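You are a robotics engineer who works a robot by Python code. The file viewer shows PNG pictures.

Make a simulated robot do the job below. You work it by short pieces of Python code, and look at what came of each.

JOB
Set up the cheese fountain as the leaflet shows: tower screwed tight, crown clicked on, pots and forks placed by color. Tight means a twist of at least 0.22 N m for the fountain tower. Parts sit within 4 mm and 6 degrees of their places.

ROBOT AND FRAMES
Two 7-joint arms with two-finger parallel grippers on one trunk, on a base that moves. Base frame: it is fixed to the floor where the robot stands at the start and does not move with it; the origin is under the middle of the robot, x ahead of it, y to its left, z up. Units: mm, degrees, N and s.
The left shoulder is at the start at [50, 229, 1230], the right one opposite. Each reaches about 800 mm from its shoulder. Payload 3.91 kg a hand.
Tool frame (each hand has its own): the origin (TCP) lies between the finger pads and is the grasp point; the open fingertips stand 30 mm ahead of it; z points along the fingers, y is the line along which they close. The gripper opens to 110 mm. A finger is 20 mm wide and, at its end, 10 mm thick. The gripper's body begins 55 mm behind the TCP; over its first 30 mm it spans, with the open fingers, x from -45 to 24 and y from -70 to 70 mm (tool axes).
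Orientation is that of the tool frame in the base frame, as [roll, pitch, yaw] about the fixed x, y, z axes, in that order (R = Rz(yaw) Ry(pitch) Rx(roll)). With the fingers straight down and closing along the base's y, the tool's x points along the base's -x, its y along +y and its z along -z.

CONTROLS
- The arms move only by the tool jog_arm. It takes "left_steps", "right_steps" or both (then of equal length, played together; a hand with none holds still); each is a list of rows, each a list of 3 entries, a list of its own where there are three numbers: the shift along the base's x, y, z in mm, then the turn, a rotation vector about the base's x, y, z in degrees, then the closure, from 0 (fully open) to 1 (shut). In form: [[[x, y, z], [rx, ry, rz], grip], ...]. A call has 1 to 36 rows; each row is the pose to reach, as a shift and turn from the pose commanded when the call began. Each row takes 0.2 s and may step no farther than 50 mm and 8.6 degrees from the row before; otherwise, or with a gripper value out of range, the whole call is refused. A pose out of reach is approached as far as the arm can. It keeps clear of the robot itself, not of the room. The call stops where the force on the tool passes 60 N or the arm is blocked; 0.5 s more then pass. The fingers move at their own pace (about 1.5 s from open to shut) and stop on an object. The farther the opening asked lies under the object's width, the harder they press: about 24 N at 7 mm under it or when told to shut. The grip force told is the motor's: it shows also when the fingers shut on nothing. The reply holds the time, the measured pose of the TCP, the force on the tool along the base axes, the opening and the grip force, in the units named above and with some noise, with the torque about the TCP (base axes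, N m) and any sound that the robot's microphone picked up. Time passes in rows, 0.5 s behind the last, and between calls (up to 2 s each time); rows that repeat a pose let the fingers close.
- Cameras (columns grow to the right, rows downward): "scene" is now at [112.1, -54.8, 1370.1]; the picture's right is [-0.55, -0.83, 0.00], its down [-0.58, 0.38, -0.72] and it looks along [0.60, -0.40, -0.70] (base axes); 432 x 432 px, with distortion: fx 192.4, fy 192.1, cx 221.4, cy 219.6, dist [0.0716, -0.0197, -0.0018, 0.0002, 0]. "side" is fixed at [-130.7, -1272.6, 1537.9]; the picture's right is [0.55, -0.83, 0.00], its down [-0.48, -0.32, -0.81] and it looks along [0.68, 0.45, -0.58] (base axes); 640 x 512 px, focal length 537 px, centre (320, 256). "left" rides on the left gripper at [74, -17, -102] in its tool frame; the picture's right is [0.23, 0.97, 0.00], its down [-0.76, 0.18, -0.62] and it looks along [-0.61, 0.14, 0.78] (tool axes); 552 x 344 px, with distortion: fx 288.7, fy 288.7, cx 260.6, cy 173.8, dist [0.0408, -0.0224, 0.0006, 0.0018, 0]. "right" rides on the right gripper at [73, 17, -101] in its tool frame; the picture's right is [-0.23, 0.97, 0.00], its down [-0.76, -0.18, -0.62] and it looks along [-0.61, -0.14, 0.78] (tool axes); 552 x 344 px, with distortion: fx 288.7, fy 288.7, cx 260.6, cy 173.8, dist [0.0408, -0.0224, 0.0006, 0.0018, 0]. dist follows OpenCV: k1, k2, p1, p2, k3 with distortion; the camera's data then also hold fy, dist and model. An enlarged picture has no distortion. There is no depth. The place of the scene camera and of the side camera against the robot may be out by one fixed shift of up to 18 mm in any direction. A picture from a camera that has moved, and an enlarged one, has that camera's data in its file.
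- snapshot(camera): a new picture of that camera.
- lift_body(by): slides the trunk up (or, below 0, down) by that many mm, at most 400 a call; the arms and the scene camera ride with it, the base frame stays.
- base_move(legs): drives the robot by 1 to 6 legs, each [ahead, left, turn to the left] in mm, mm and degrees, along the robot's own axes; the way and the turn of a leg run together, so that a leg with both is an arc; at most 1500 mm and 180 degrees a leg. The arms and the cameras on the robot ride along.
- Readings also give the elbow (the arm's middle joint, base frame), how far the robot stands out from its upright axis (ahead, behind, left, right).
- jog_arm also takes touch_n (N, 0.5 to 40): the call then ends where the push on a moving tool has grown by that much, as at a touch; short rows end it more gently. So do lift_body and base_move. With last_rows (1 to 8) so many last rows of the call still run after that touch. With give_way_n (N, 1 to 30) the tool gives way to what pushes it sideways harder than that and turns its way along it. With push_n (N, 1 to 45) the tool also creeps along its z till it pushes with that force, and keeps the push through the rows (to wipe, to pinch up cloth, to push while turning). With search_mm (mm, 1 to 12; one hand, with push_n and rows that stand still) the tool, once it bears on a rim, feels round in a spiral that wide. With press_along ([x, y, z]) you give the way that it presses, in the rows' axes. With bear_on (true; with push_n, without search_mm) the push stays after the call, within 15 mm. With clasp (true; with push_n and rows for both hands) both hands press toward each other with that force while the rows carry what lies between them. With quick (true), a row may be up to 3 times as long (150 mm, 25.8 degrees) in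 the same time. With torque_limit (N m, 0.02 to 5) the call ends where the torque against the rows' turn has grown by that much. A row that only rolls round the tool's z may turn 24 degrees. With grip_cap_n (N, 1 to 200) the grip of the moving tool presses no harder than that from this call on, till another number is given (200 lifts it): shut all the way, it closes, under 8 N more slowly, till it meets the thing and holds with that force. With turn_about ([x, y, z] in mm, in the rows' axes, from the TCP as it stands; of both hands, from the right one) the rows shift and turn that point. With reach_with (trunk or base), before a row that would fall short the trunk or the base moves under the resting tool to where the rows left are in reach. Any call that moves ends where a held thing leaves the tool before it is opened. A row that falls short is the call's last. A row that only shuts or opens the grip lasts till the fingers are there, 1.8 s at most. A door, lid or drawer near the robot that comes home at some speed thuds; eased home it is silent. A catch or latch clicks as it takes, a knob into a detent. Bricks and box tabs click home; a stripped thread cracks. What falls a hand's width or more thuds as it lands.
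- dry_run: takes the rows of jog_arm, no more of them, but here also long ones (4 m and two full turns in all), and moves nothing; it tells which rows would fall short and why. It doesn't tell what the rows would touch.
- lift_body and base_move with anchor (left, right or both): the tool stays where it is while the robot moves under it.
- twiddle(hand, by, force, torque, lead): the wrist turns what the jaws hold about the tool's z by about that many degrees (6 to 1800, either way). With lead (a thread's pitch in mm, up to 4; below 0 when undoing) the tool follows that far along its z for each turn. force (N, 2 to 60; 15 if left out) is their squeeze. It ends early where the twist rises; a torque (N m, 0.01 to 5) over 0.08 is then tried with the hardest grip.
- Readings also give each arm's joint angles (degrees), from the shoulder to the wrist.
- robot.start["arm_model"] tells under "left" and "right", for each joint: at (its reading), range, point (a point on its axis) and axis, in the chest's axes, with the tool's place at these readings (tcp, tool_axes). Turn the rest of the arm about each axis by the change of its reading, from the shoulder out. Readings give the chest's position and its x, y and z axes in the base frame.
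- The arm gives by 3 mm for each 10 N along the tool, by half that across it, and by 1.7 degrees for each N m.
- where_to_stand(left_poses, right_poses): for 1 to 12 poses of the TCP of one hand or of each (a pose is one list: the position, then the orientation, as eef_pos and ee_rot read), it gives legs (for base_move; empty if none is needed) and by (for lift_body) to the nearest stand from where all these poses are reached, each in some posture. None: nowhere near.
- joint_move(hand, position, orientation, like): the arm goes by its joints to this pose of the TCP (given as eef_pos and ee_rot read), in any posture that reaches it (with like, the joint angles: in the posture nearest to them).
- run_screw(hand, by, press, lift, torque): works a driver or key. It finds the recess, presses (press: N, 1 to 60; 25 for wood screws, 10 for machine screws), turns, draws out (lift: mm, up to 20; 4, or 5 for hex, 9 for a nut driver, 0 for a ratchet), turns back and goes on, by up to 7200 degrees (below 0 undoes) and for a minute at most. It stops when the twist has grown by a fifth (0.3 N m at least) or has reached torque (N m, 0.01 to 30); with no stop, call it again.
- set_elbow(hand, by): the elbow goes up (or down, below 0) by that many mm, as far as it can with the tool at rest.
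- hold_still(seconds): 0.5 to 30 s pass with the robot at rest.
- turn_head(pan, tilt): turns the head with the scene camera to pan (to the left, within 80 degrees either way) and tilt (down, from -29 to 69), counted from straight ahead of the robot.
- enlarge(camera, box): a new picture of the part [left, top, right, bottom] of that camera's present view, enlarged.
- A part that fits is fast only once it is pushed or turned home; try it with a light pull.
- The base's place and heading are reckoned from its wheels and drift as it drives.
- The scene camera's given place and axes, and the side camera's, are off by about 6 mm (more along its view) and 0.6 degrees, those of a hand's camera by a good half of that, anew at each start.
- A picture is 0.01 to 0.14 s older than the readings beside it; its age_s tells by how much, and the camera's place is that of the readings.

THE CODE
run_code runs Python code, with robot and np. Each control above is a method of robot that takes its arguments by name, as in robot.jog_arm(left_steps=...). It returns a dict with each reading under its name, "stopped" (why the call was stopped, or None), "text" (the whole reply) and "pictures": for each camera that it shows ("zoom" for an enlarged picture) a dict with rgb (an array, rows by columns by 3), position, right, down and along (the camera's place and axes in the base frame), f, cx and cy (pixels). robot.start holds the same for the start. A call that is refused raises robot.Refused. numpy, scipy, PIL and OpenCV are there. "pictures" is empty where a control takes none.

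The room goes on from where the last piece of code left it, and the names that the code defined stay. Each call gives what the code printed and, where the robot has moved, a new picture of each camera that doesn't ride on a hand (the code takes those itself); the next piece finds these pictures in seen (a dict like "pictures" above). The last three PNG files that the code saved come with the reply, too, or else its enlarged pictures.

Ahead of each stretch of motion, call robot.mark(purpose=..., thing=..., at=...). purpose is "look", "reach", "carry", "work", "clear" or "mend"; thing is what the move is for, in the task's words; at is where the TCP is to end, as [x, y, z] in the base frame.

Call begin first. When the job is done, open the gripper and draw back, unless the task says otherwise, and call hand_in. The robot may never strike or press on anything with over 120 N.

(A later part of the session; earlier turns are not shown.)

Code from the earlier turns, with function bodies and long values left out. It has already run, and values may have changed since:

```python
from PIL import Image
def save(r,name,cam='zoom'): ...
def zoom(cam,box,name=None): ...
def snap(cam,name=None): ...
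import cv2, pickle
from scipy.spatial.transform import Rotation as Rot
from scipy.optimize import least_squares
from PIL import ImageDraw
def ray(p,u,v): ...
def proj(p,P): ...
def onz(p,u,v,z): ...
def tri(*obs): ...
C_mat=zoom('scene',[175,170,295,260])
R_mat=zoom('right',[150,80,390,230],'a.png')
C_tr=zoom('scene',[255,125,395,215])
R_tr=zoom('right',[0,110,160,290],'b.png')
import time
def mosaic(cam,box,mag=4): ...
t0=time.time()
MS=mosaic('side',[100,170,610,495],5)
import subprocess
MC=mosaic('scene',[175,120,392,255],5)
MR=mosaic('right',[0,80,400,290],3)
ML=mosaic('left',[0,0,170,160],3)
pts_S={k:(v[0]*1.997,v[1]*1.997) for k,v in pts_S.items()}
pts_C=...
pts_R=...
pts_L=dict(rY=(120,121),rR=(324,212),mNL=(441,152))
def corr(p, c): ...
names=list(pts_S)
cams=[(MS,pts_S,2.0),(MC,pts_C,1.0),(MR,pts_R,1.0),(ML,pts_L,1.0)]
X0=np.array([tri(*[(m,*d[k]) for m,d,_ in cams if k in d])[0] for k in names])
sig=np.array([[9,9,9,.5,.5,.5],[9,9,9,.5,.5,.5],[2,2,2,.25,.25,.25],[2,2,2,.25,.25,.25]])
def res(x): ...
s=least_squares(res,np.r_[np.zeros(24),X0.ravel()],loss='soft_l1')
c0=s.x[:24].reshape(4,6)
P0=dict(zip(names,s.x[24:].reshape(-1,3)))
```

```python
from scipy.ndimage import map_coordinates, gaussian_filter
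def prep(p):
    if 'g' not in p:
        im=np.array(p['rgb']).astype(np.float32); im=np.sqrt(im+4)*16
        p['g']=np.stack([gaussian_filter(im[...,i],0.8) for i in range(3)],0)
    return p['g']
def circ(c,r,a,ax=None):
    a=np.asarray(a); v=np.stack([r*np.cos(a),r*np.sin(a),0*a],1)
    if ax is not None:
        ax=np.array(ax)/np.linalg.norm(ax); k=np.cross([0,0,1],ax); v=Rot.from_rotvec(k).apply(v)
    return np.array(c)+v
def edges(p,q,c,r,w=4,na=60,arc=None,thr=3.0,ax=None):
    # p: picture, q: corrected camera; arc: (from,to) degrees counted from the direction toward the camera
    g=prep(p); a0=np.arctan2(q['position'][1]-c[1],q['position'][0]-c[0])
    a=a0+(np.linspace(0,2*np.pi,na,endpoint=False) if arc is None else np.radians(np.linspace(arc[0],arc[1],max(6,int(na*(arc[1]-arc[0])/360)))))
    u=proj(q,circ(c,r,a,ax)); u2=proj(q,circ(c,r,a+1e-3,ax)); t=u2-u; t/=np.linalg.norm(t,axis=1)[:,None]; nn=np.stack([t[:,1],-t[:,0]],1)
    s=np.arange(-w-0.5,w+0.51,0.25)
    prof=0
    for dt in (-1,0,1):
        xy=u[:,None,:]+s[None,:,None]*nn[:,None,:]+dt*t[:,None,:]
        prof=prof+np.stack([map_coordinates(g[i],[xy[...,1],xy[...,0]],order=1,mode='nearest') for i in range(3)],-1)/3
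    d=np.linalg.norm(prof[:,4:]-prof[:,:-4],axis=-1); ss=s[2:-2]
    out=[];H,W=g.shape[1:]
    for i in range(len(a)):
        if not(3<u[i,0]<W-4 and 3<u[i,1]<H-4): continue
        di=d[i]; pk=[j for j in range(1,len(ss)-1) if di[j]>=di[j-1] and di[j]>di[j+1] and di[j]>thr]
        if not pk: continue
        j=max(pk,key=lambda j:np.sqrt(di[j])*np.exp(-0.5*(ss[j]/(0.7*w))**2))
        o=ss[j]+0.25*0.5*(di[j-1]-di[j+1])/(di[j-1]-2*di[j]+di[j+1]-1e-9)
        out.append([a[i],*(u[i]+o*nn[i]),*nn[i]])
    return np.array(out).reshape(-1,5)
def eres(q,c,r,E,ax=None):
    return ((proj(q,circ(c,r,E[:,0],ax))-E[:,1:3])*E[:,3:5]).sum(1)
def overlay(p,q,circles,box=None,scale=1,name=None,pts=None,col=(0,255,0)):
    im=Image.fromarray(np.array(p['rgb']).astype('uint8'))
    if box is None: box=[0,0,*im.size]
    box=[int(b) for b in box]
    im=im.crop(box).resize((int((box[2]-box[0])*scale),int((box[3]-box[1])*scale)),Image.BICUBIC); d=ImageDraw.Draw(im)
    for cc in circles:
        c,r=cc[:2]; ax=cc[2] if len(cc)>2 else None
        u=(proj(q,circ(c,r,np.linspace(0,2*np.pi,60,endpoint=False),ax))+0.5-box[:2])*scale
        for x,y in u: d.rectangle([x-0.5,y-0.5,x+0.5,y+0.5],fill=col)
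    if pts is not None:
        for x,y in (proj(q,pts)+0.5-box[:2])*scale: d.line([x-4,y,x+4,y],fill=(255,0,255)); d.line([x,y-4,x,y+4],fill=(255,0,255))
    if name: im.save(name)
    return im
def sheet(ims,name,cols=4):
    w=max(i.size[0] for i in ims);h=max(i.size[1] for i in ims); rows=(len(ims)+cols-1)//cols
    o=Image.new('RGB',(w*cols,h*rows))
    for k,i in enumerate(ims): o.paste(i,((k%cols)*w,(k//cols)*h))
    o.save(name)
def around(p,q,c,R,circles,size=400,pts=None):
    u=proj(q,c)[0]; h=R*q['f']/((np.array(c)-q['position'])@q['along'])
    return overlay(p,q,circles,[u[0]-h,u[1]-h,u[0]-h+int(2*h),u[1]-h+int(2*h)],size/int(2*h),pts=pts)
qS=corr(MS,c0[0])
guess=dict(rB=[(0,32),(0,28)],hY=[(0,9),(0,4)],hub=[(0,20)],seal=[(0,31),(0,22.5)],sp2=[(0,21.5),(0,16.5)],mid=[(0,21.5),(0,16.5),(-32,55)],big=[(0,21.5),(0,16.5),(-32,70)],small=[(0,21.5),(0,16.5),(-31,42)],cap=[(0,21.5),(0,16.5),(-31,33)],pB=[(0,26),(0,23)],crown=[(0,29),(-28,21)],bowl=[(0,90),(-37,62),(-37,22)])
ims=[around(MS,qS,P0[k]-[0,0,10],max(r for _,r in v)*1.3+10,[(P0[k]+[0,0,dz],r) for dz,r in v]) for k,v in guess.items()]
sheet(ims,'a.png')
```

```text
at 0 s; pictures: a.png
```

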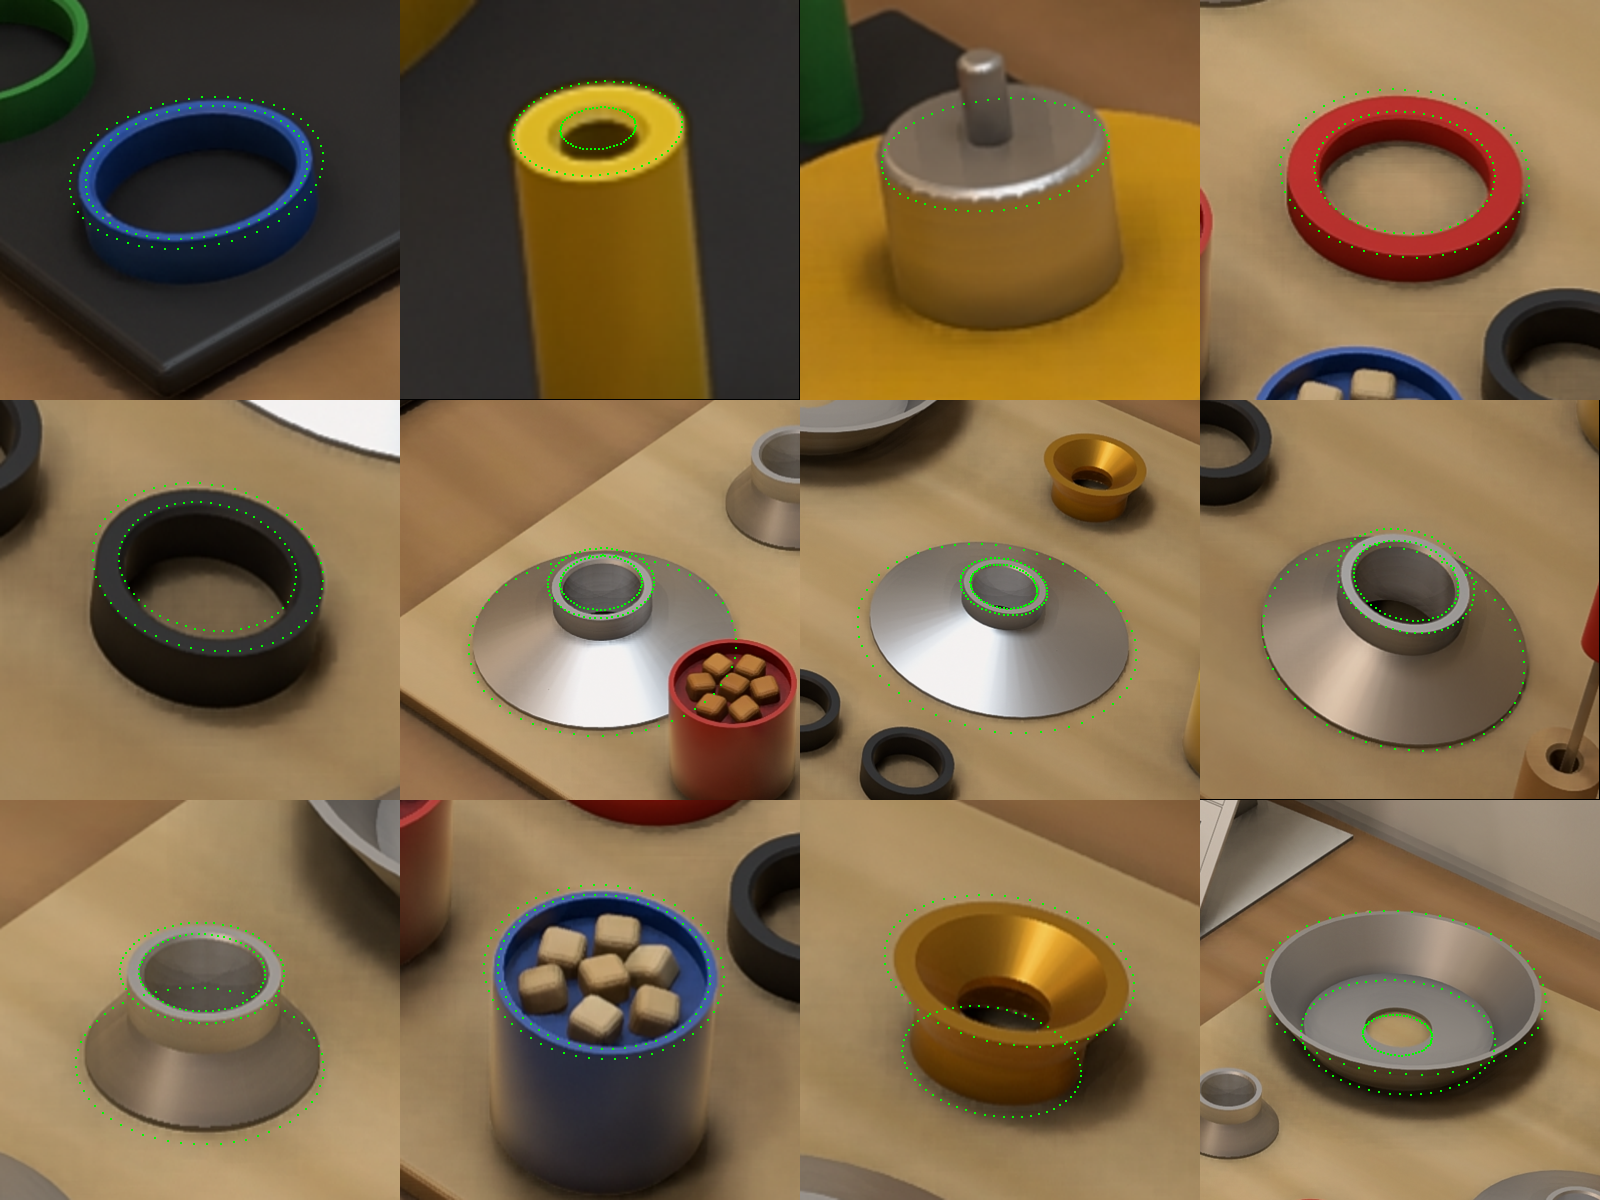

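```python
V={}; PR={}
for k,v in P0.items():
    if k[:2] in('mN','mF','tN'): continue
    V[k+'.x'],V[k+'.y']=v[:2]
V.update({'ring.z':822,'ring.ro':29.6,'ring.ri':26.2,'mat.z':809,'hold.z':859.5,'hold.ro':9,'seal.z':810.5,'seal.ro':29.5,'seal.ri':22,'sp.z':817,'sp.ro':21,'sp.ri':16.2,'neck.z':832,'neck.ro':20.5,'neck.ri':16.4,'skirt.z':803,'mid.r':53.5,'big.r':66,'small.r':41.5,'cap.r':31,'pot.z':850.5,'pot.ro':24.8,'crown.z':828,'crown.ro':28,'bowl.z':839,'bowl.ro':87,'bowl.ri':84,'tray.z':801,'hub.zb':859,'hub.r':20})
V['seal.x'],V['seal.y']=onz(qS,650*1.997,384*1.997,810.5)[:2]
CIR={}
for k in 'RYGB':
    CIR['r'+k]=[('r'+k,'ring.z','ring.ro',None),('r'+k,'ring.z','ring.ri',None)]
    CIR['h'+k]=[('h'+k,'hold.z','hold.ro',None)]
    CIR['p'+k]=[('p'+k,'pot.z','pot.ro',None)]
CIR['seal']=[('seal','seal.z','seal.ro',None),('seal','seal.z','seal.ri',None)]
for k in('sp1','sp2','sp3'): CIR[k]=[(k,'sp.z','sp.ro',None)]
for k in('mid','big','small','cap'): CIR[k]=[(k,'neck.z','neck.ro',None),(k,'skirt.z',k+'.r',(-100,100))]
CIR['crown']=[('crown','crown.z','crown.ro',None)]
CIR['bowl']=[('bowl','bowl.z','bowl.ro',None),('bowl','bowl.z','bowl.ri',None)]
CIR['hub']=[('hub','hub.zb','hub.r',(-70,70))]
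def addcam(g,c,s):
    for i in range(7): V[f'{g}.{i}']=c[i] if i<len(c) else 0.; PR[f'{g}.{i}']=(0,s[i])
addcam('side',c0[0],[10,10,10,.6,.6,.6,.01]);addcam('scene',c0[1],[10,10,10,.6,.6,.6,.01]);addcam('right',c0[2],[2,2,2,.3,.3,.3,.01]);addcam('left',c0[3],[2,2,2,.3,.3,.3,.01])
def camq(p,V=None,st=None):
    V=V or globals()['V']; g=p['cam']; q=corr(p,[V[f'{g}.{i}'] for i in range(6)]); q['f']=p['f']*(1+V[g+'.6']/100)
    if 'fy' in p: q['fy']=p['fy']*(1+V[g+'.6']/100)
    st=st or p.get('st')
    if st:
        Rz=Rot.from_euler('z',V[st+'.h'],degrees=True).as_matrix(); c=np.array([*STC[st],0])
        q['position']=Rz@(q['position']-c)+c+[V[st+'.x'],V[st+'.y'],0]
        for k in('right','down','along'): q[k]=Rz@q[k]
    return q
STC={}
def getc(V,c): return np.array([V[c[0]+'.x'],V[c[0]+'.y'],V[c[1]]]),V[c[2]]
def BA(views,free,ws=(5,3,2,2),fs=0.5,extra=None,verbose=True):
    for w in ws:
        obs=[]
        for p,ks in views:
            q=camq(p); o=[]
            for k in ks:
                for c in CIR[k]:
                    cc,r=getc(V,c); E=edges(p,q,cc,r,w=w*p.get('ws',1),arc=c[3],na=48)
                    if len(E): o.append((k,c,E))
            obs.append((p,o))
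        def f(x):
            W=dict(V); W.update(zip(free,x)); out=[]
            for p,o in obs:
                q=camq(p,W)
                for k,c,E in o: out.append(eres(q,*getc(W,c),E))
            e=np.concatenate(out)/fs; e=np.sign(e)*np.sqrt(np.log1p(e*e))*0.5
            return np.r_[e,[(W[k]-PR[k][0])/PR[k][1] for k in free if k in PR],extra(W) if extra else []]
        s=least_squares(f,[V[k] for k in free],max_nfev=15,x_scale='jac'); V.update(zip(free,s.x))
    if verbose:
        for p,o in obs:
            q=camq(p); d={}
            for k,c,E in o: d.setdefault(k,[]).append(eres(q,*getc(V,c),E))
            print(p['cam'],{k:round(float(np.median(np.abs(np.concatenate(v)))),2) for k,v in d.items()})
    return s
MS['ws']=1.3
views=[(MS,[k for k in CIR]),(MC,[k for k in CIR if k not in('big',)]),(MR,['rR','rY','rG','rB','hR','hY','hB','mid','seal','big','pR','hub']),(ML,['rY','rR'])]
free=[k for k in V if not k.startswith(('f','pin','mat','tray','sp.ri','neck.ri'))]
t0=time.time(); s=BA(views,free,ws=(3,2.5,2,1.5)); print(time.time()-t0)
print({k:round(float(V[k]),2) for k in free})
def showall(p,ks,name,size=400):
    q=camq(p); sheet([around(p,q,getc(V,CIR[k][0])[0]-[0,0,8],max(V[c[2]] for c in CIR[k])*1.3+10,[getc(V,c) for c in CIR[k]],size) for k in ks],name)
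showall(MS,['rB','hY','hub','seal','sp2','mid','big','small','cap','pB','crown','bowl'],'a.png')
showall(MR,['rB','rR','hY','hub','seal','mid','big','pR'],'b.png')
```

```text
side {'rR': 0.34, 'hR': 0.15, 'pR': 0.12, 'rY': 0.27, 'hY': 0.19, 'pY': 0.16, 'rG': 0.18, 'hG': 0.22, 'pG': 0.48, 'rB': 0.24, 'hB': 0.08, 'pB': 0.08, 'seal': 0.14, 'sp1': 0.08, 'sp2': 0.06, 'sp3': 0.14, 'mid': 0.11, 'big': 0.07, 'small': 0.1, 'cap': 0.11, 'crown': 0.09, 'bowl': 0.34, 'hub': 0.78}
scene {'rR': 0.38, 'hR': 0.09, 'pR': 0.27, 'rY': 0.45, 'hY': 0.16, 'pY': 0.58, 'rG': 0.43, 'hG': 0.19, 'pG': 0.45, 'rB': 0.41, 'hB': 0.14, 'pB': 0.26, 'seal': 0.59, 'sp1': 0.15, 'sp2': 0.13, 'sp3': 0.16, 'mid': 0.17, 'small': 0.31, 'cap': 0.19, 'crown': 0.16, 'bowl': 0.25, 'hub': 0.55}
right {'rR': 0.4, 'rY': 0.36, 'rG': 0.18, 'rB': 0.34, 'hR': 0.15, 'hY': 0.19, 'hB': 0.12, 'mid': 0.14, 'seal': 0.5, 'big': 0.15, 'pR': 0.16, 'hub': 0.12}
left {'rY': 0.38, 'rR': 0.33}
41.0948429107666
{'hub.x': 638.05, 'hub.y': -441.34, 'hG.x': 715.15, 'hG.y': -301.17, 'hR.x': 640.5, 'hR.y': -287.86, 'hB.x': 662.55, 'hB.y': -600.95, 'hY.x': 587.7, 'hY.y': -587.62, 'rR.x': 537.74, 'rR.y': -285.06, 'rY.x': 515.19, 'rY.y': -371.67, 'rG.x': 498.7, 'rG.y': -465.62, 'rB.x': 490.18, 'rB.y': -554.85, 'mid.x': 514.0, 'mid.y': -793.87, 'cap.x': 631.82, 'cap.y': -813.17, 'seal.x': 573.19, 'seal.y': -908.01, 'big.x': 649.03, 'big.y': -1032.42, 'small.x': 490.33, 'small.y': -1125.77, 'sp1.x': 532.93, 'sp1.y': -977.56, 'sp2.x': 527.38, 'sp2.y': -1039.84, 'sp3.x': 692.4, 'sp3.y': -1159.76, 'pR.x': 480.46, 'pR.y': -879.95, 'pB.x': 456.88, 'pB.y': -962.98, 'pY.x': 629.36, 'pY.y': -1162.56, 'pG.x': 715.32, 'pG.y': -1239.31, 'crown.x': 772.45, 'crown.y': -1031.05, 'bowl.x': 771.42, 'bowl.y': -854.79, 'ring.z': 816.36, 'ring.ro': 29.56, 'ring.ri':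 25.53, 'hold.z': 852.9, 'hold.ro': 9.15, 'seal.z': 802.09, 'seal.ro': 29.56, 'seal.ri': 22.38, 'sp.z': 811.78, 'sp.ro': 21.26, 'neck.z': 825.66, 'neck.ro': 20.33, 'skirt.z': 797.48, 'mid.r': 54.14, 'big.r': 65.21, 'small.r': 41.97, 'cap.r': 31.59, 'pot.z': 843.93, 'pot.ro': 24.34, 'crown.z': 821.78, 'crown.ro': 27.31, 'bowl.z': 833.76, 'bowl.ro': 85.07, 'bowl.ri': 85.06, 'hub.zb': 851.99, 'hub.r': 21.54, 'side.0': 10.29, 'side.1': 9.87, 'side.2': 5.81, 'side.3': 0.06, 'side.4': -0.21, 'side.5': -0.19, 'side.6': -0.0, 'scene.0': -7.29, 'scene.1': 15.87, 'scene.2': 7.28, 'scene.3': 0.29, 'scene.4': 0.62, 'scene.5': -0.06, 'scene.6': -0.0, 'right.0': 0.57, 'right.1': 0.85, 'right.2': -4.36, 'right.3': 0.1, 'right.4': -0.23, 'right.5': -0.02, 'right.6': -0.0, 'left.0': -1.41, 'left.1': -0.63, 'left.2': 3.09, 'left.3': -0.04, 'left.4': 0.24, 'left.5': -0.15, 'left.6': 0.0}
at 0 s; pictures: a.png, b.png
```

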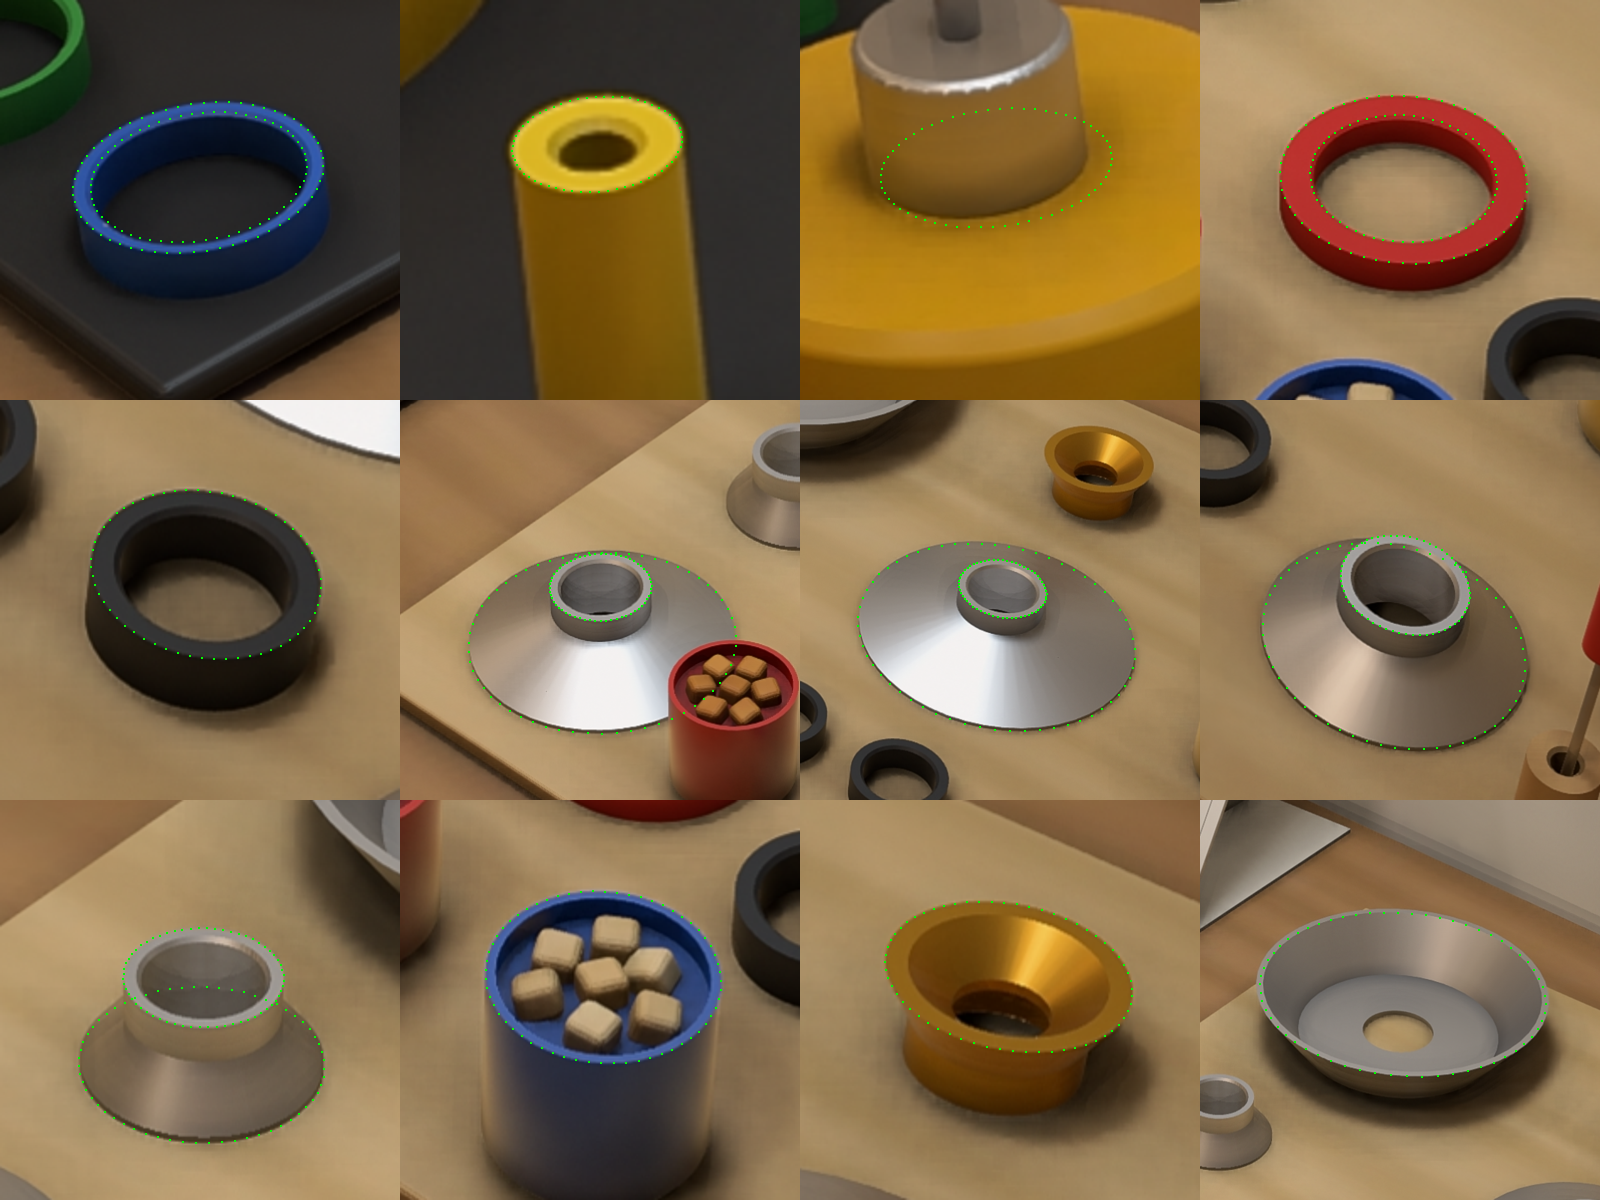

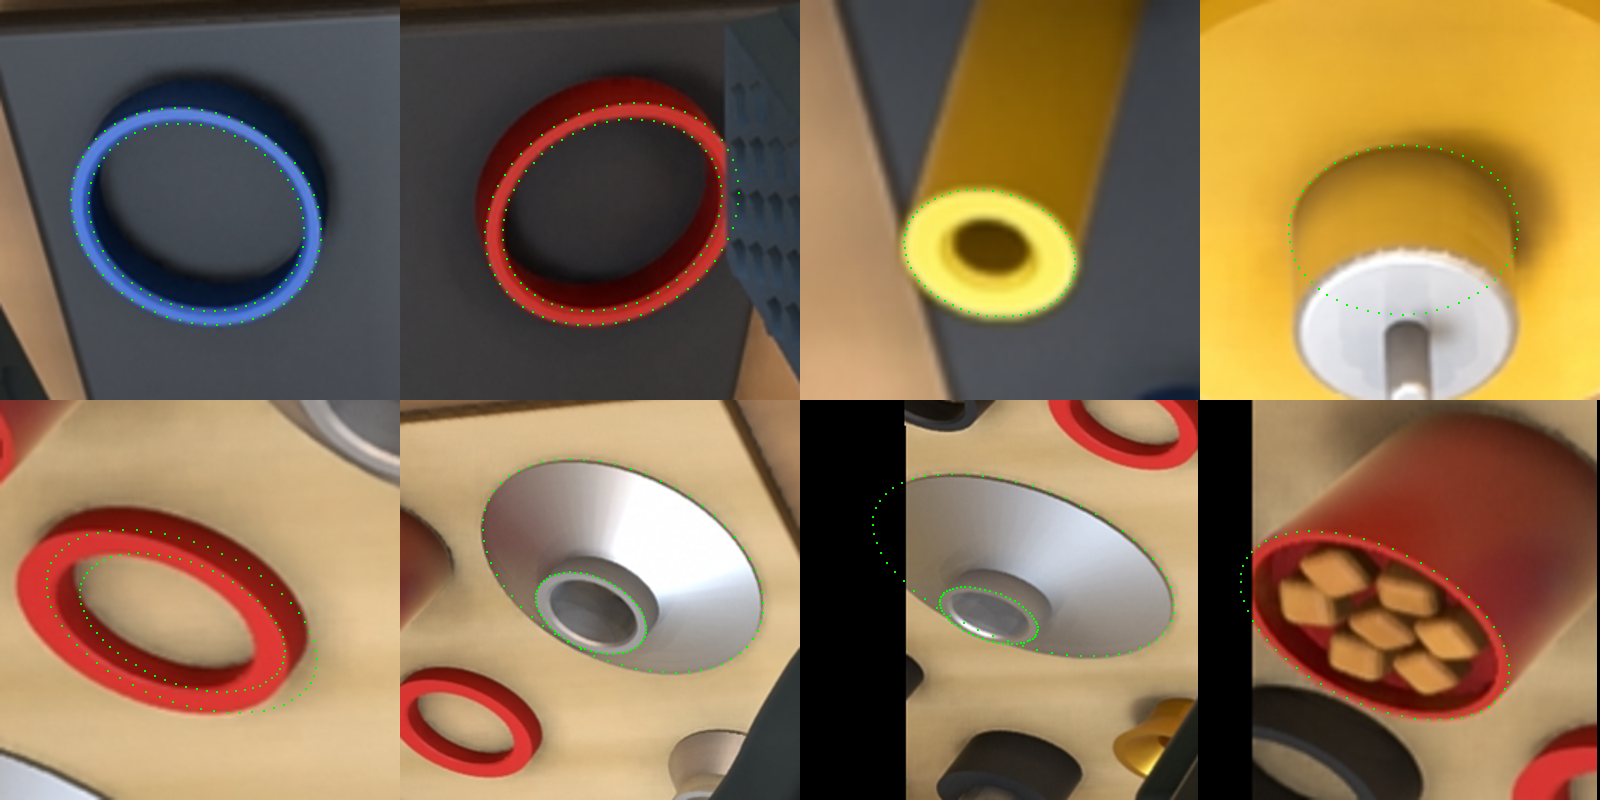

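```python
qS=camq(MS);qC=camq(MC);qR=camq(MR)
for k in('seal','hub','pin','fR','fY','fG','fB'):
    ob=[(qS,*pts_S[k]),(qC,*pts_C[k])]+([(qR,*pts_R[k])] if k in pts_R else [])
    print(k,tri(*ob))
print('nut top',tri((qS,1037*1.997,334*1.997),(qR,64,573)))
print('tower foot',onz(qS,1034*1.997,350*1.997,795.5))
def topz(q,u,v,xy):
    o,d=ray(q,u,v); t=((np.array(xy)-o[:2])@d[:2])/(d[:2]@d[:2]); return o+t*d
X=tri((qS,1037*1.997,334*1.997),(qR,64,573))[0]
print('tower top',topz(qS,1086*1.997,154*1.997,X[:2]))
ims=[overlay(MS,qS,[],[1950,250,2500,800],1.6),overlay(MS,qS,[],[360,130,720,430],2.4)]
sheet(ims,'a.png',2)
```

```text
seal (array([ 569.1, -909.7,  806.5]), [0.3, 1.0, 1.2])
hub (array([ 634.8, -441.8,  878.3]), [3.0, 0.4, 3.1])
pin (array([ 635.3, -441.5,  897.8]), [0.1, 0.2, 0.3])
fR (array([  439.5, -1198. ,   948.1]), [0.3, 0.3])
fY (array([  515.6, -1206.9,   947.4]), [0.1, 0.1])
fG (array([  591.8, -1217.1,   947.3]), [0.2, 0.2])
fB (array([  666.9, -1226. ,   946.6]), [0.1, 0.1])
nut top (array([  784.9, -1146. ,   816.3]), [1.6, 1.6])
tower foot [  792.6 -1146.1   795.5]
tower top [  784.9 -1145.7   991.7]
at 0 s; pictures: a.png
```

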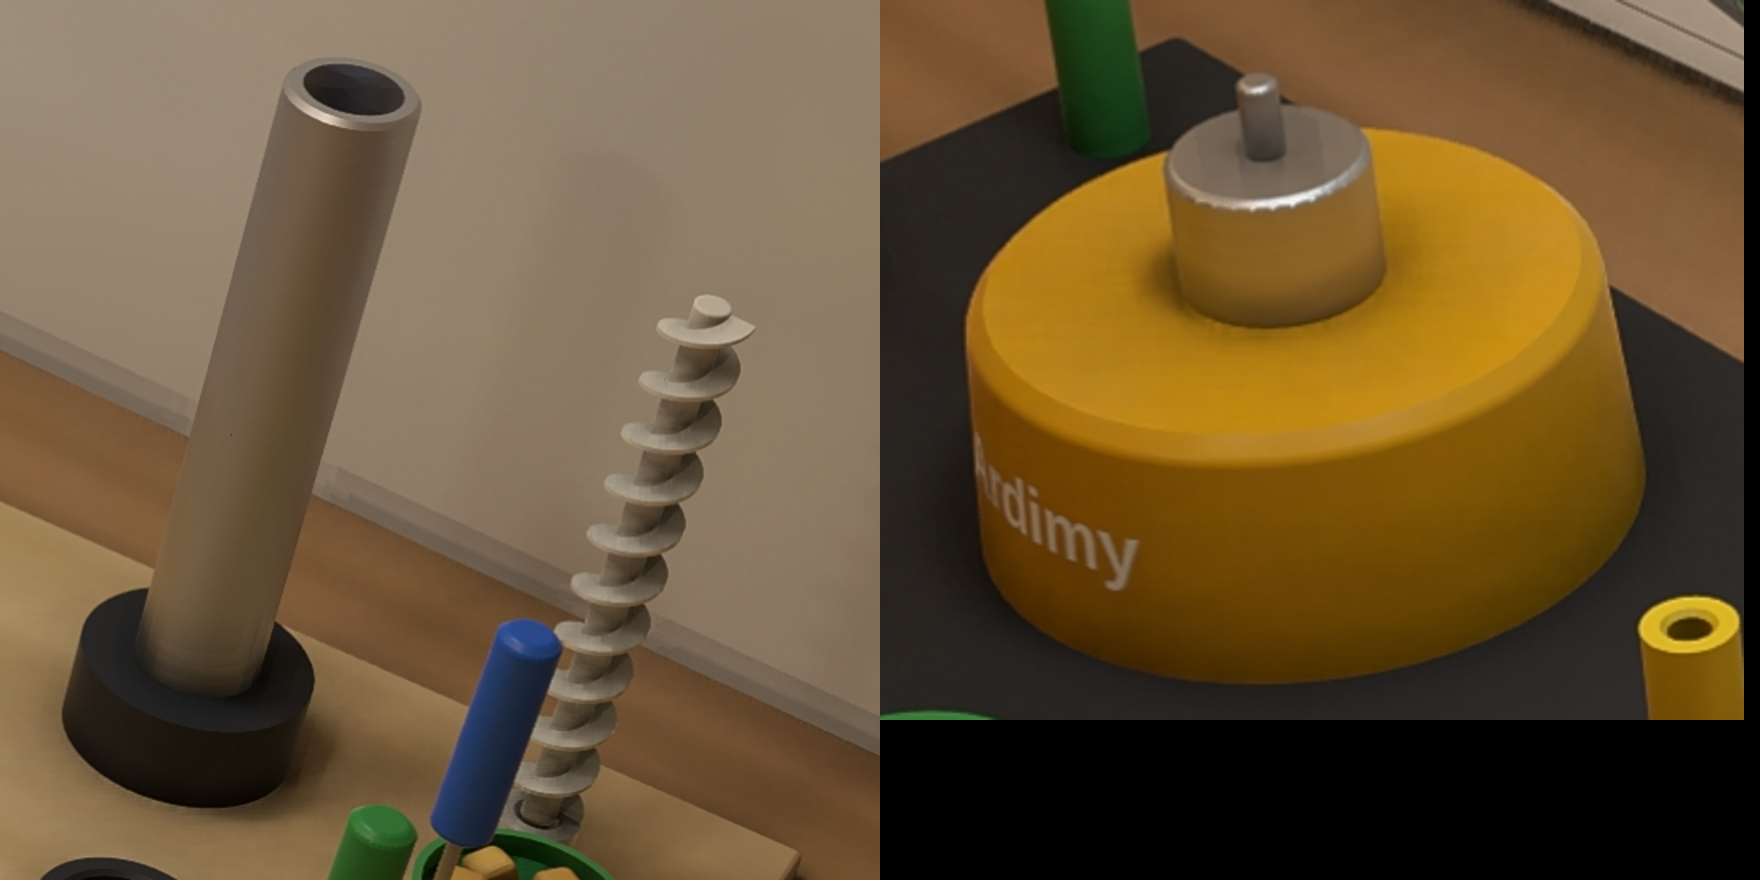

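```python
V['seal.x'],V['seal.y'],V['seal.z']=569.1,-909.7,806.5
V['hub.x'],V['hub.y']=635.3,-441.5
V.update({'hub.r':20,'hub.zb':853,'hub.z':880,'base.rt':56.5,'base.rb':64,'tray.z':796,'mat.z':803,'pin.z':897.5,'pin.r':3.5,'nut.z':821,'nut.r':30.5,'tower.z':996,'tower.ri':11.2,'tower.r':15,'bowl.ro':86.5,'bowl.ri':83.8,'bowl.zb':799,'bowl.rh':21.3,'ring.ri':26})
def ms(u,v,o=(1950,250),s=1.6): return (o[0]+u/s,o[1]+v/s)
X=onz(qS,*ms(195,660),821); V['tower.x'],V['tower.y']=X[:2]; V['tower.z']=topz(qS,*ms(353,88),X[:2])[2]; print(X,V['tower.z'])
CIR['hub']=[('hub','hub.zb','hub.r',(-70,70)),('hub','hub.zb','base.rt',(-100,100)),('hub','mat.z','base.rb',(-70,70))]
CIR['tower']=[('tower','nut.z','nut.r',(-130,130)),('tower','tray.z','nut.r',(-70,70))]
CIR['towertop']=[('tower','tower.z','tower.ri',None)]
CIR['bowlh']=[('bowl','bowl.zb','bowl.rh',None)]
for k in('sp1','sp2'): CIR[k+'b']=[(k,'tray.z','sp.ro',(-70,70))]
CIR['sealb']=[('seal','tray.z','seal.ro',(-70,70))]
for k in 'RYGB':
    CIR['r'+k+'b']=[('r'+k,'mat.z','ring.ro',(-60,60))]
for k,X in dict(fR=(439.5,-1198),fY=(515.6,-1206.9),fG=(591.8,-1217.1),fB=(666.9,-1226)).items(): V[k+'.x'],V[k+'.y']=X
showall(MS,['hub','tower','towertop','bowl','bowlh','sp2b','sealb','rBb'],'a.png')
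```

```text
[  784.4 -1146.2   821. ] 993.1972281594769
at 0 s; pictures: a.png
```

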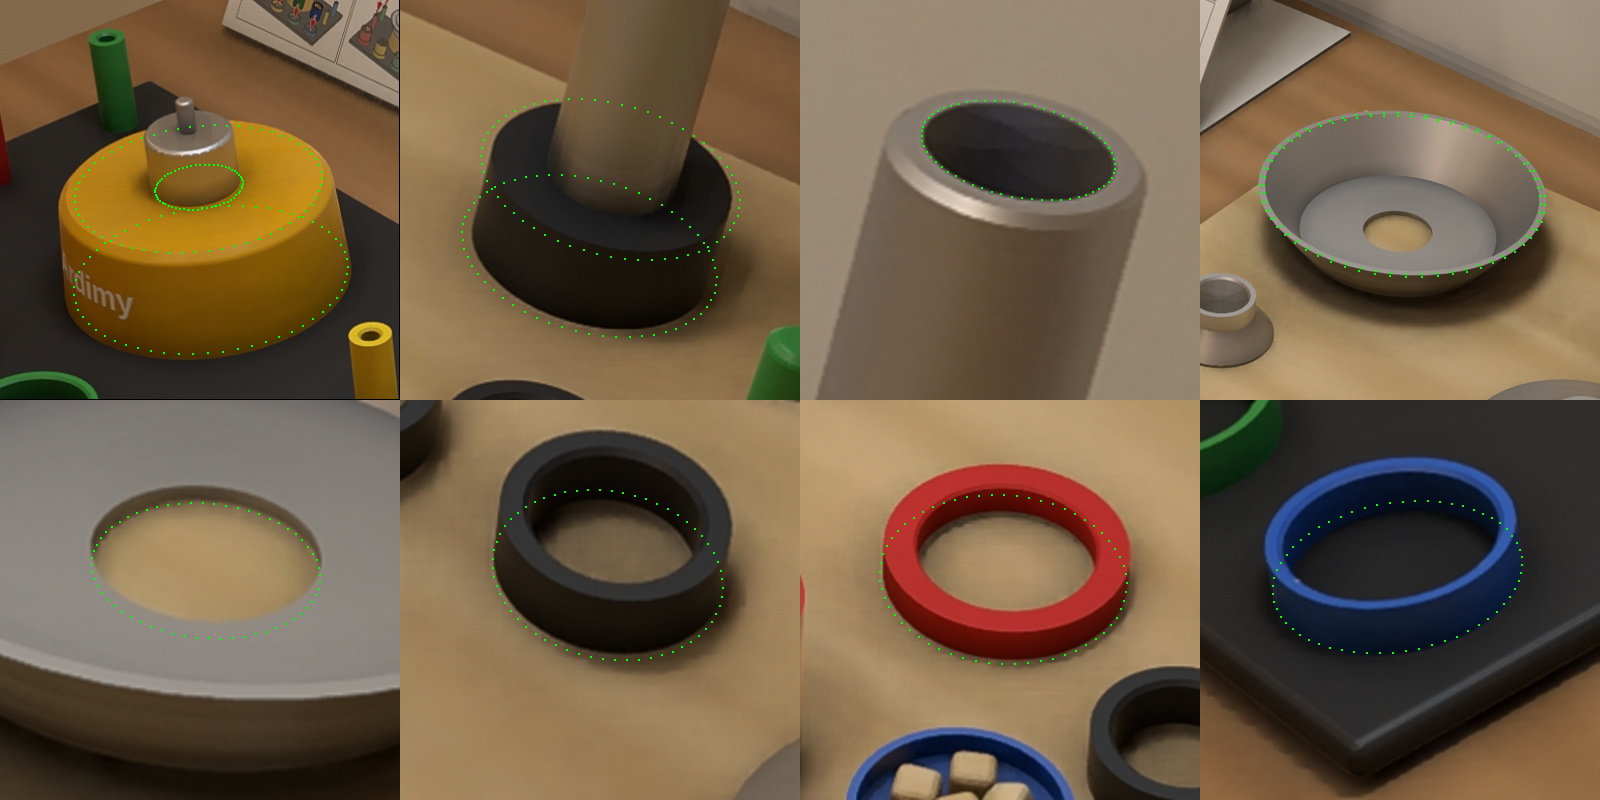

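```python
X=tri((qS,360+378/2.4,130+82/2.4),(qC,275,345),(qR,825,397)); print(X)
V['hub.x'],V['hub.y']=634,-440.5
V.update({'nut.r':28.5,'tray.z':797.3,'bowl.zb':801,'base.rt':58,'base.rb':66,'bowl.z':835,'hub.zb':854})
CIR['hubtop']=[('hub','hub.z','hub.r',(90,270))]
V['hub.z']=880
views=[(MS,[k for k in CIR]),(MC,[k for k in CIR if k not in('big','tower','towertop','bowlh','sp1b','sp2b')]),(MR,['rR','rY','rG','rB','hR','hY','hB','mid','seal','sealb','big','pR','hub','hubtop','tower']),(ML,['rY','rR'])]
s=BA([(p,[k for k in ks if k in('hub','hubtop','tower','towertop','bowl','bowlh')]) for p,ks in views[:3]],['hub.x','hub.y','hub.z','hub.zb','hub.r','base.rt','base.rb','tower.x','tower.y','nut.z','nut.r','tower.z','tower.ri','bowl.x','bowl.y','bowl.z','bowl.zb','bowl.rh','bowl.ro','bowl.ri'],ws=(5,4,3,2))
free=[k for k in V if not k.startswith(('f','pin','sp.ri','neck.ri','tower.r'))]
s=BA(views,free,ws=(2,1.5))
print({k:round(float(V[k]),2) for k in free})
showall(MS,['hub','tower','towertop','bowl','bowlh','sp2b','sealb','hubtop'],'a.png')
showall(MR,['hub','hubtop','seal','tower'],'b.png')
```

```text
(array([ 634.6, -441.1,  898.5]), [0.2, 0.0, 0.2])
side {'bowl': 0.09, 'hub': 0.16, 'tower': 0.07, 'towertop': 0.08, 'bowlh': 0.07, 'hubtop': 0.4}
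scene {'bowl': 0.67, 'hub': 0.13, 'hubtop': 0.33}
right {'hub': 0.11, 'hubtop': 0.41, 'tower': 0.19}
side {'rR': 0.23, 'hR': 0.14, 'pR': 0.13, 'rY': 0.2, 'hY': 0.22, 'pY': 0.16, 'rG': 0.21, 'hG': 0.2, 'pG': 0.36, 'rB': 0.16, 'hB': 0.08, 'pB': 0.09, 'seal': 0.22, 'sp1': 0.08, 'sp2': 0.1, 'sp3': 0.12, 'mid': 0.14, 'big': 0.07, 'small': 0.09, 'cap': 0.11, 'crown': 0.1, 'bowl': 0.08, 'hub': 0.11, 'tower': 0.1, 'towertop': 0.08, 'bowlh': 0.06, 'sp1b': 0.12, 'sp2b': 0.11, 'sealb': 0.13, 'rRb': 0.05, 'rYb': 0.09, 'rGb': 0.16, 'rBb': 0.16, 'hubtop': 0.39}
scene {'rR': 0.17, 'hR': 0.09, 'pR': 0.28, 'rY': 0.15, 'hY': 0.12, 'pY': 0.55, 'rG': 0.13, 'hG': 0.18, 'pG': 0.43, 'rB': 0.17, 'hB': 0.15, 'pB': 0.23, 'seal': 0.24, 'sp1': 0.19, 'sp2': 0.15, 'sp3': 0.17, 'mid': 0.14, 'small': 0.24, 'cap': 0.22, 'crown': 0.17, 'bowl': 0.4, 'hub': 0.1, 'sealb': 0.07, 'rRb': 0.14, 'rYb': 0.13, 'rGb': 0.38, 'rBb': 0.31, 'hubtop': 0.28}
right {'rR': 0.24, 'rY': 0.24, 'rG': 0.17, 'rB': 0.14, 'hR': 0.22, 'hY': 0.17, 'hB': 0.13, 'mid': 0.13, 'seal': 0.23, 'sealb': 0.05, 'big': 0.12, 'pR': 0.24, 'hub': 0.16, 'hubtop': 0.39, 'tower': 0.07}
left {'rY': 0.13, 'rR': 0.26}
{'hub.x': 633.9, 'hub.y': -440.46, 'hG.x': 715.01, 'hG.y': -300.18, 'hR.x': 640.2, 'hR.y': -287.15, 'hB.x': 662.53, 'hB.y': -600.13, 'hY.x': 587.67, 'hY.y': -586.96, 'rR.x': 537.61, 'rR.y': -284.45, 'rY.x': 515.2, 'rY.y': -371.32, 'rG.x': 498.66, 'rG.y': -465.25, 'rB.x': 490.24, 'rB.y': -554.45, 'mid.x': 514.3, 'mid.y': -793.16, 'cap.x': 632.13, 'cap.y': -812.15, 'seal.x': 569.5, 'seal.y': -909.21, 'big.x': 649.51, 'big.y': -1031.14, 'small.x': 490.91, 'small.y': -1124.67, 'sp1.x': 533.59, 'sp1.y': -976.51, 'sp2.x': 528.11, 'sp2.y': -1038.72, 'sp3.x': 693.2, 'sp3.y': -1158.17, 'pR.x': 480.9, 'pR.y': -879.21, 'pB.x': 457.4, 'pB.y': -962.17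, 'pY.x': 630.0, 'pY.y': -1161.12, 'pG.x': 715.99, 'pG.y': -1237.41, 'crown.x': 773.0, 'crown.y': -1029.5, 'bowl.x': 770.95, 'bowl.y': -853.47, 'ring.z': 816.56, 'ring.ro': 29.55, 'ring.ri': 26.44, 'mat.z': 802.47, 'hold.z': 853.01, 'hold.ro': 9.15, 'seal.z': 806.35, 'seal.ro': 29.35, 'seal.ri': 22.03, 'sp.z': 811.66, 'sp.ro': 21.24, 'neck.z': 825.7, 'neck.ro': 20.32, 'skirt.z': 797.49, 'mid.r': 54.07, 'big.r': 65.08, 'small.r': 42.39, 'cap.r': 31.51, 'pot.z': 843.86, 'pot.ro': 24.31, 'crown.z': 821.8, 'crown.ro': 27.3, 'bowl.z': 836.0, 'bowl.ro': 86.97, 'bowl.ri': 82.74, 'tray.z': 797.66, 'hub.zb': 855.07, 'hub.r': 20.24, 'side.0': 10.98, 'side.1': 11.22, 'side.2': 7.84, 'side.3': 0.15, 'side.4': -0.28, 'side.5': -0.25, 'side.6': -0.0, 'scene.0': -5.85, 'scene.1': 16.19, 'scene.2': 6.0, 'scene.3': 0.29, 'scene.4': 0.48, 'scene.5': -0.09, 'scene.6': -0.0, 'right.0': 0.34, 'right.1': 0.63, 'right.2': -4.47, 'right.3': 0.1, 'right.4': -0.15, 'right.5': -0.07, 'right.6': -0.0, 'left.0': -1.29, 'left.1': -0.28, 'left.2': 3.22, 'left.3': -0.08, 'left.4': 0.24, 'left.5': 0.03, 'left.6': 0.0, 'hub.z': 882.15, 'base.rt': 58.81, 'base.rb': 66.98, 'nut.z': 822.67, 'nut.r': 28.31, 'tower.z': 993.24, 'bowl.zb': 803.59, 'bowl.rh': 21.34, 'tower.x': 784.07, 'tower.y': -1144.78}
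at 0 s; pictures: a.png, b.png
```

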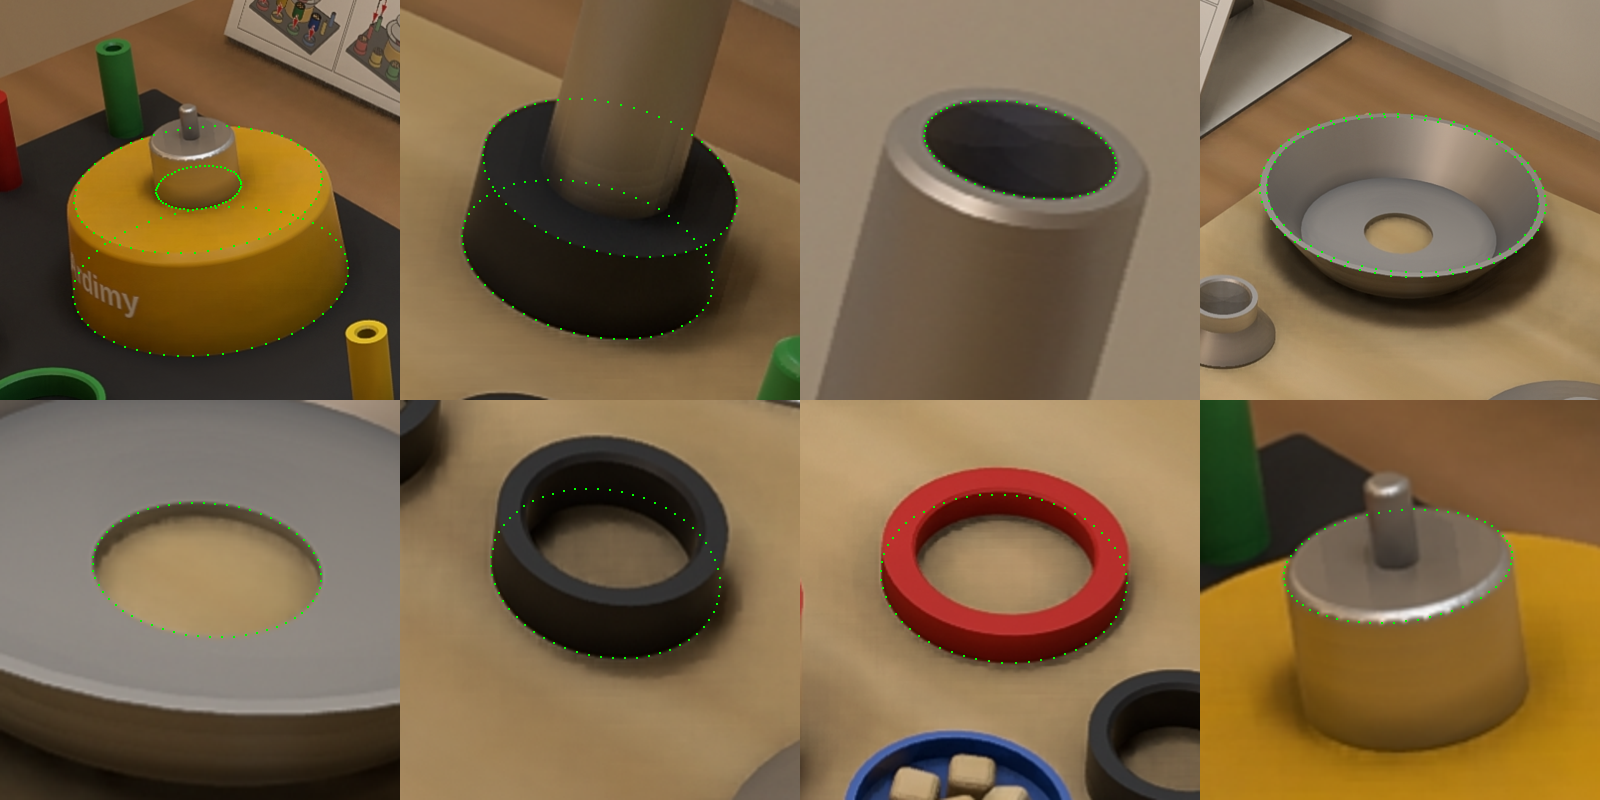

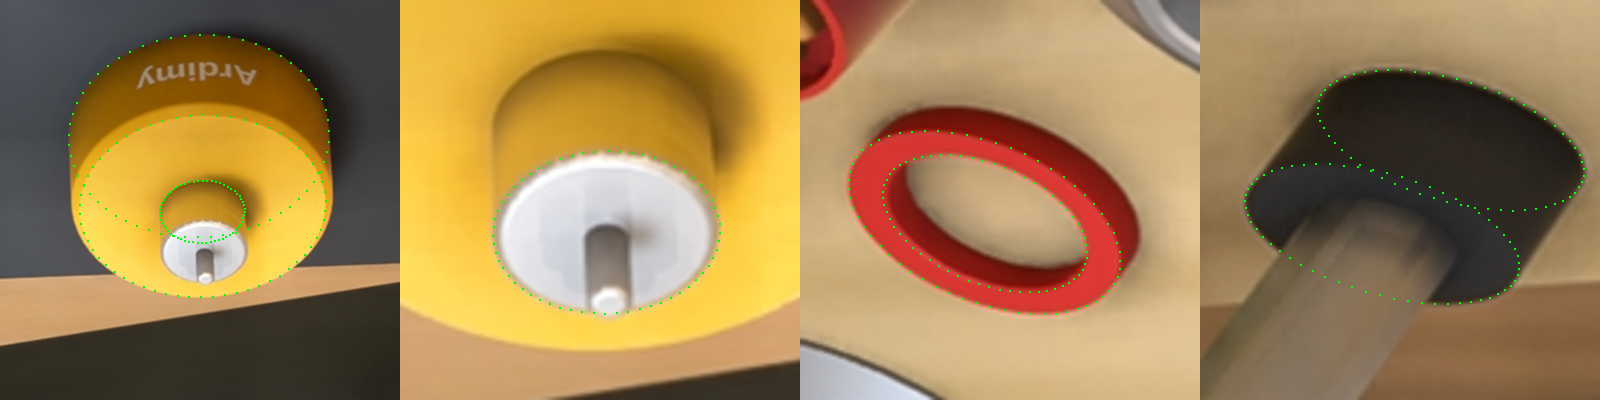

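```python
GS=mosaic('side',[0,0,110,175],5)
GC=mosaic('scene',[255,0,385,185],3.5)
GL=mosaic('scene',[40,10,200,235],3)
st=robot.start
def Rm(rpy): return Rot.from_euler('xyz',rpy,degrees=True).as_matrix()
def drawtool(p,q,pos,rpy,name,scale=1):
    im=Image.fromarray(p['rgb']).resize((int(p['rgb'].shape[1]*scale),int(p['rgb'].shape[0]*scale)),Image.BICUBIC); d=ImageDraw.Draw(im)
    R=Rm(rpy)
    def box(lo,hi,col):
        c=np.array([[x,y,z] for x in(lo[0],hi[0]) for y in(lo[1],hi[1]) for z in(lo[2],hi[2])]); u=(proj(q,c@R.T+pos)+.5)*scale
        for i in range(8):
            for b in(1,2,4):
                if not i&b: d.line([*u[i],*u[i|b]],fill=col)
    box([-10,55,-55],[10,65,30],(0,255,0));box([-10,-65,-55],[10,-55,30],(0,255,0));box([-45,-70,-85],[24,70,-55],(255,255,0))
    im.save(name); return im
a=drawtool(GS,camq(GS),st['right_eef_pos'],st['right_ee_rot'],'a.png')
b=drawtool(GC,camq(GC),st['right_eef_pos'],st['right_ee_rot'],'b.png',1.5)
c=drawtool(GL,camq(GL),st['left_eef_pos'],st['left_ee_rot'],'c.png',1.5)
```

```text
at 0 s; pictures: a.png, b.png, c.png
```

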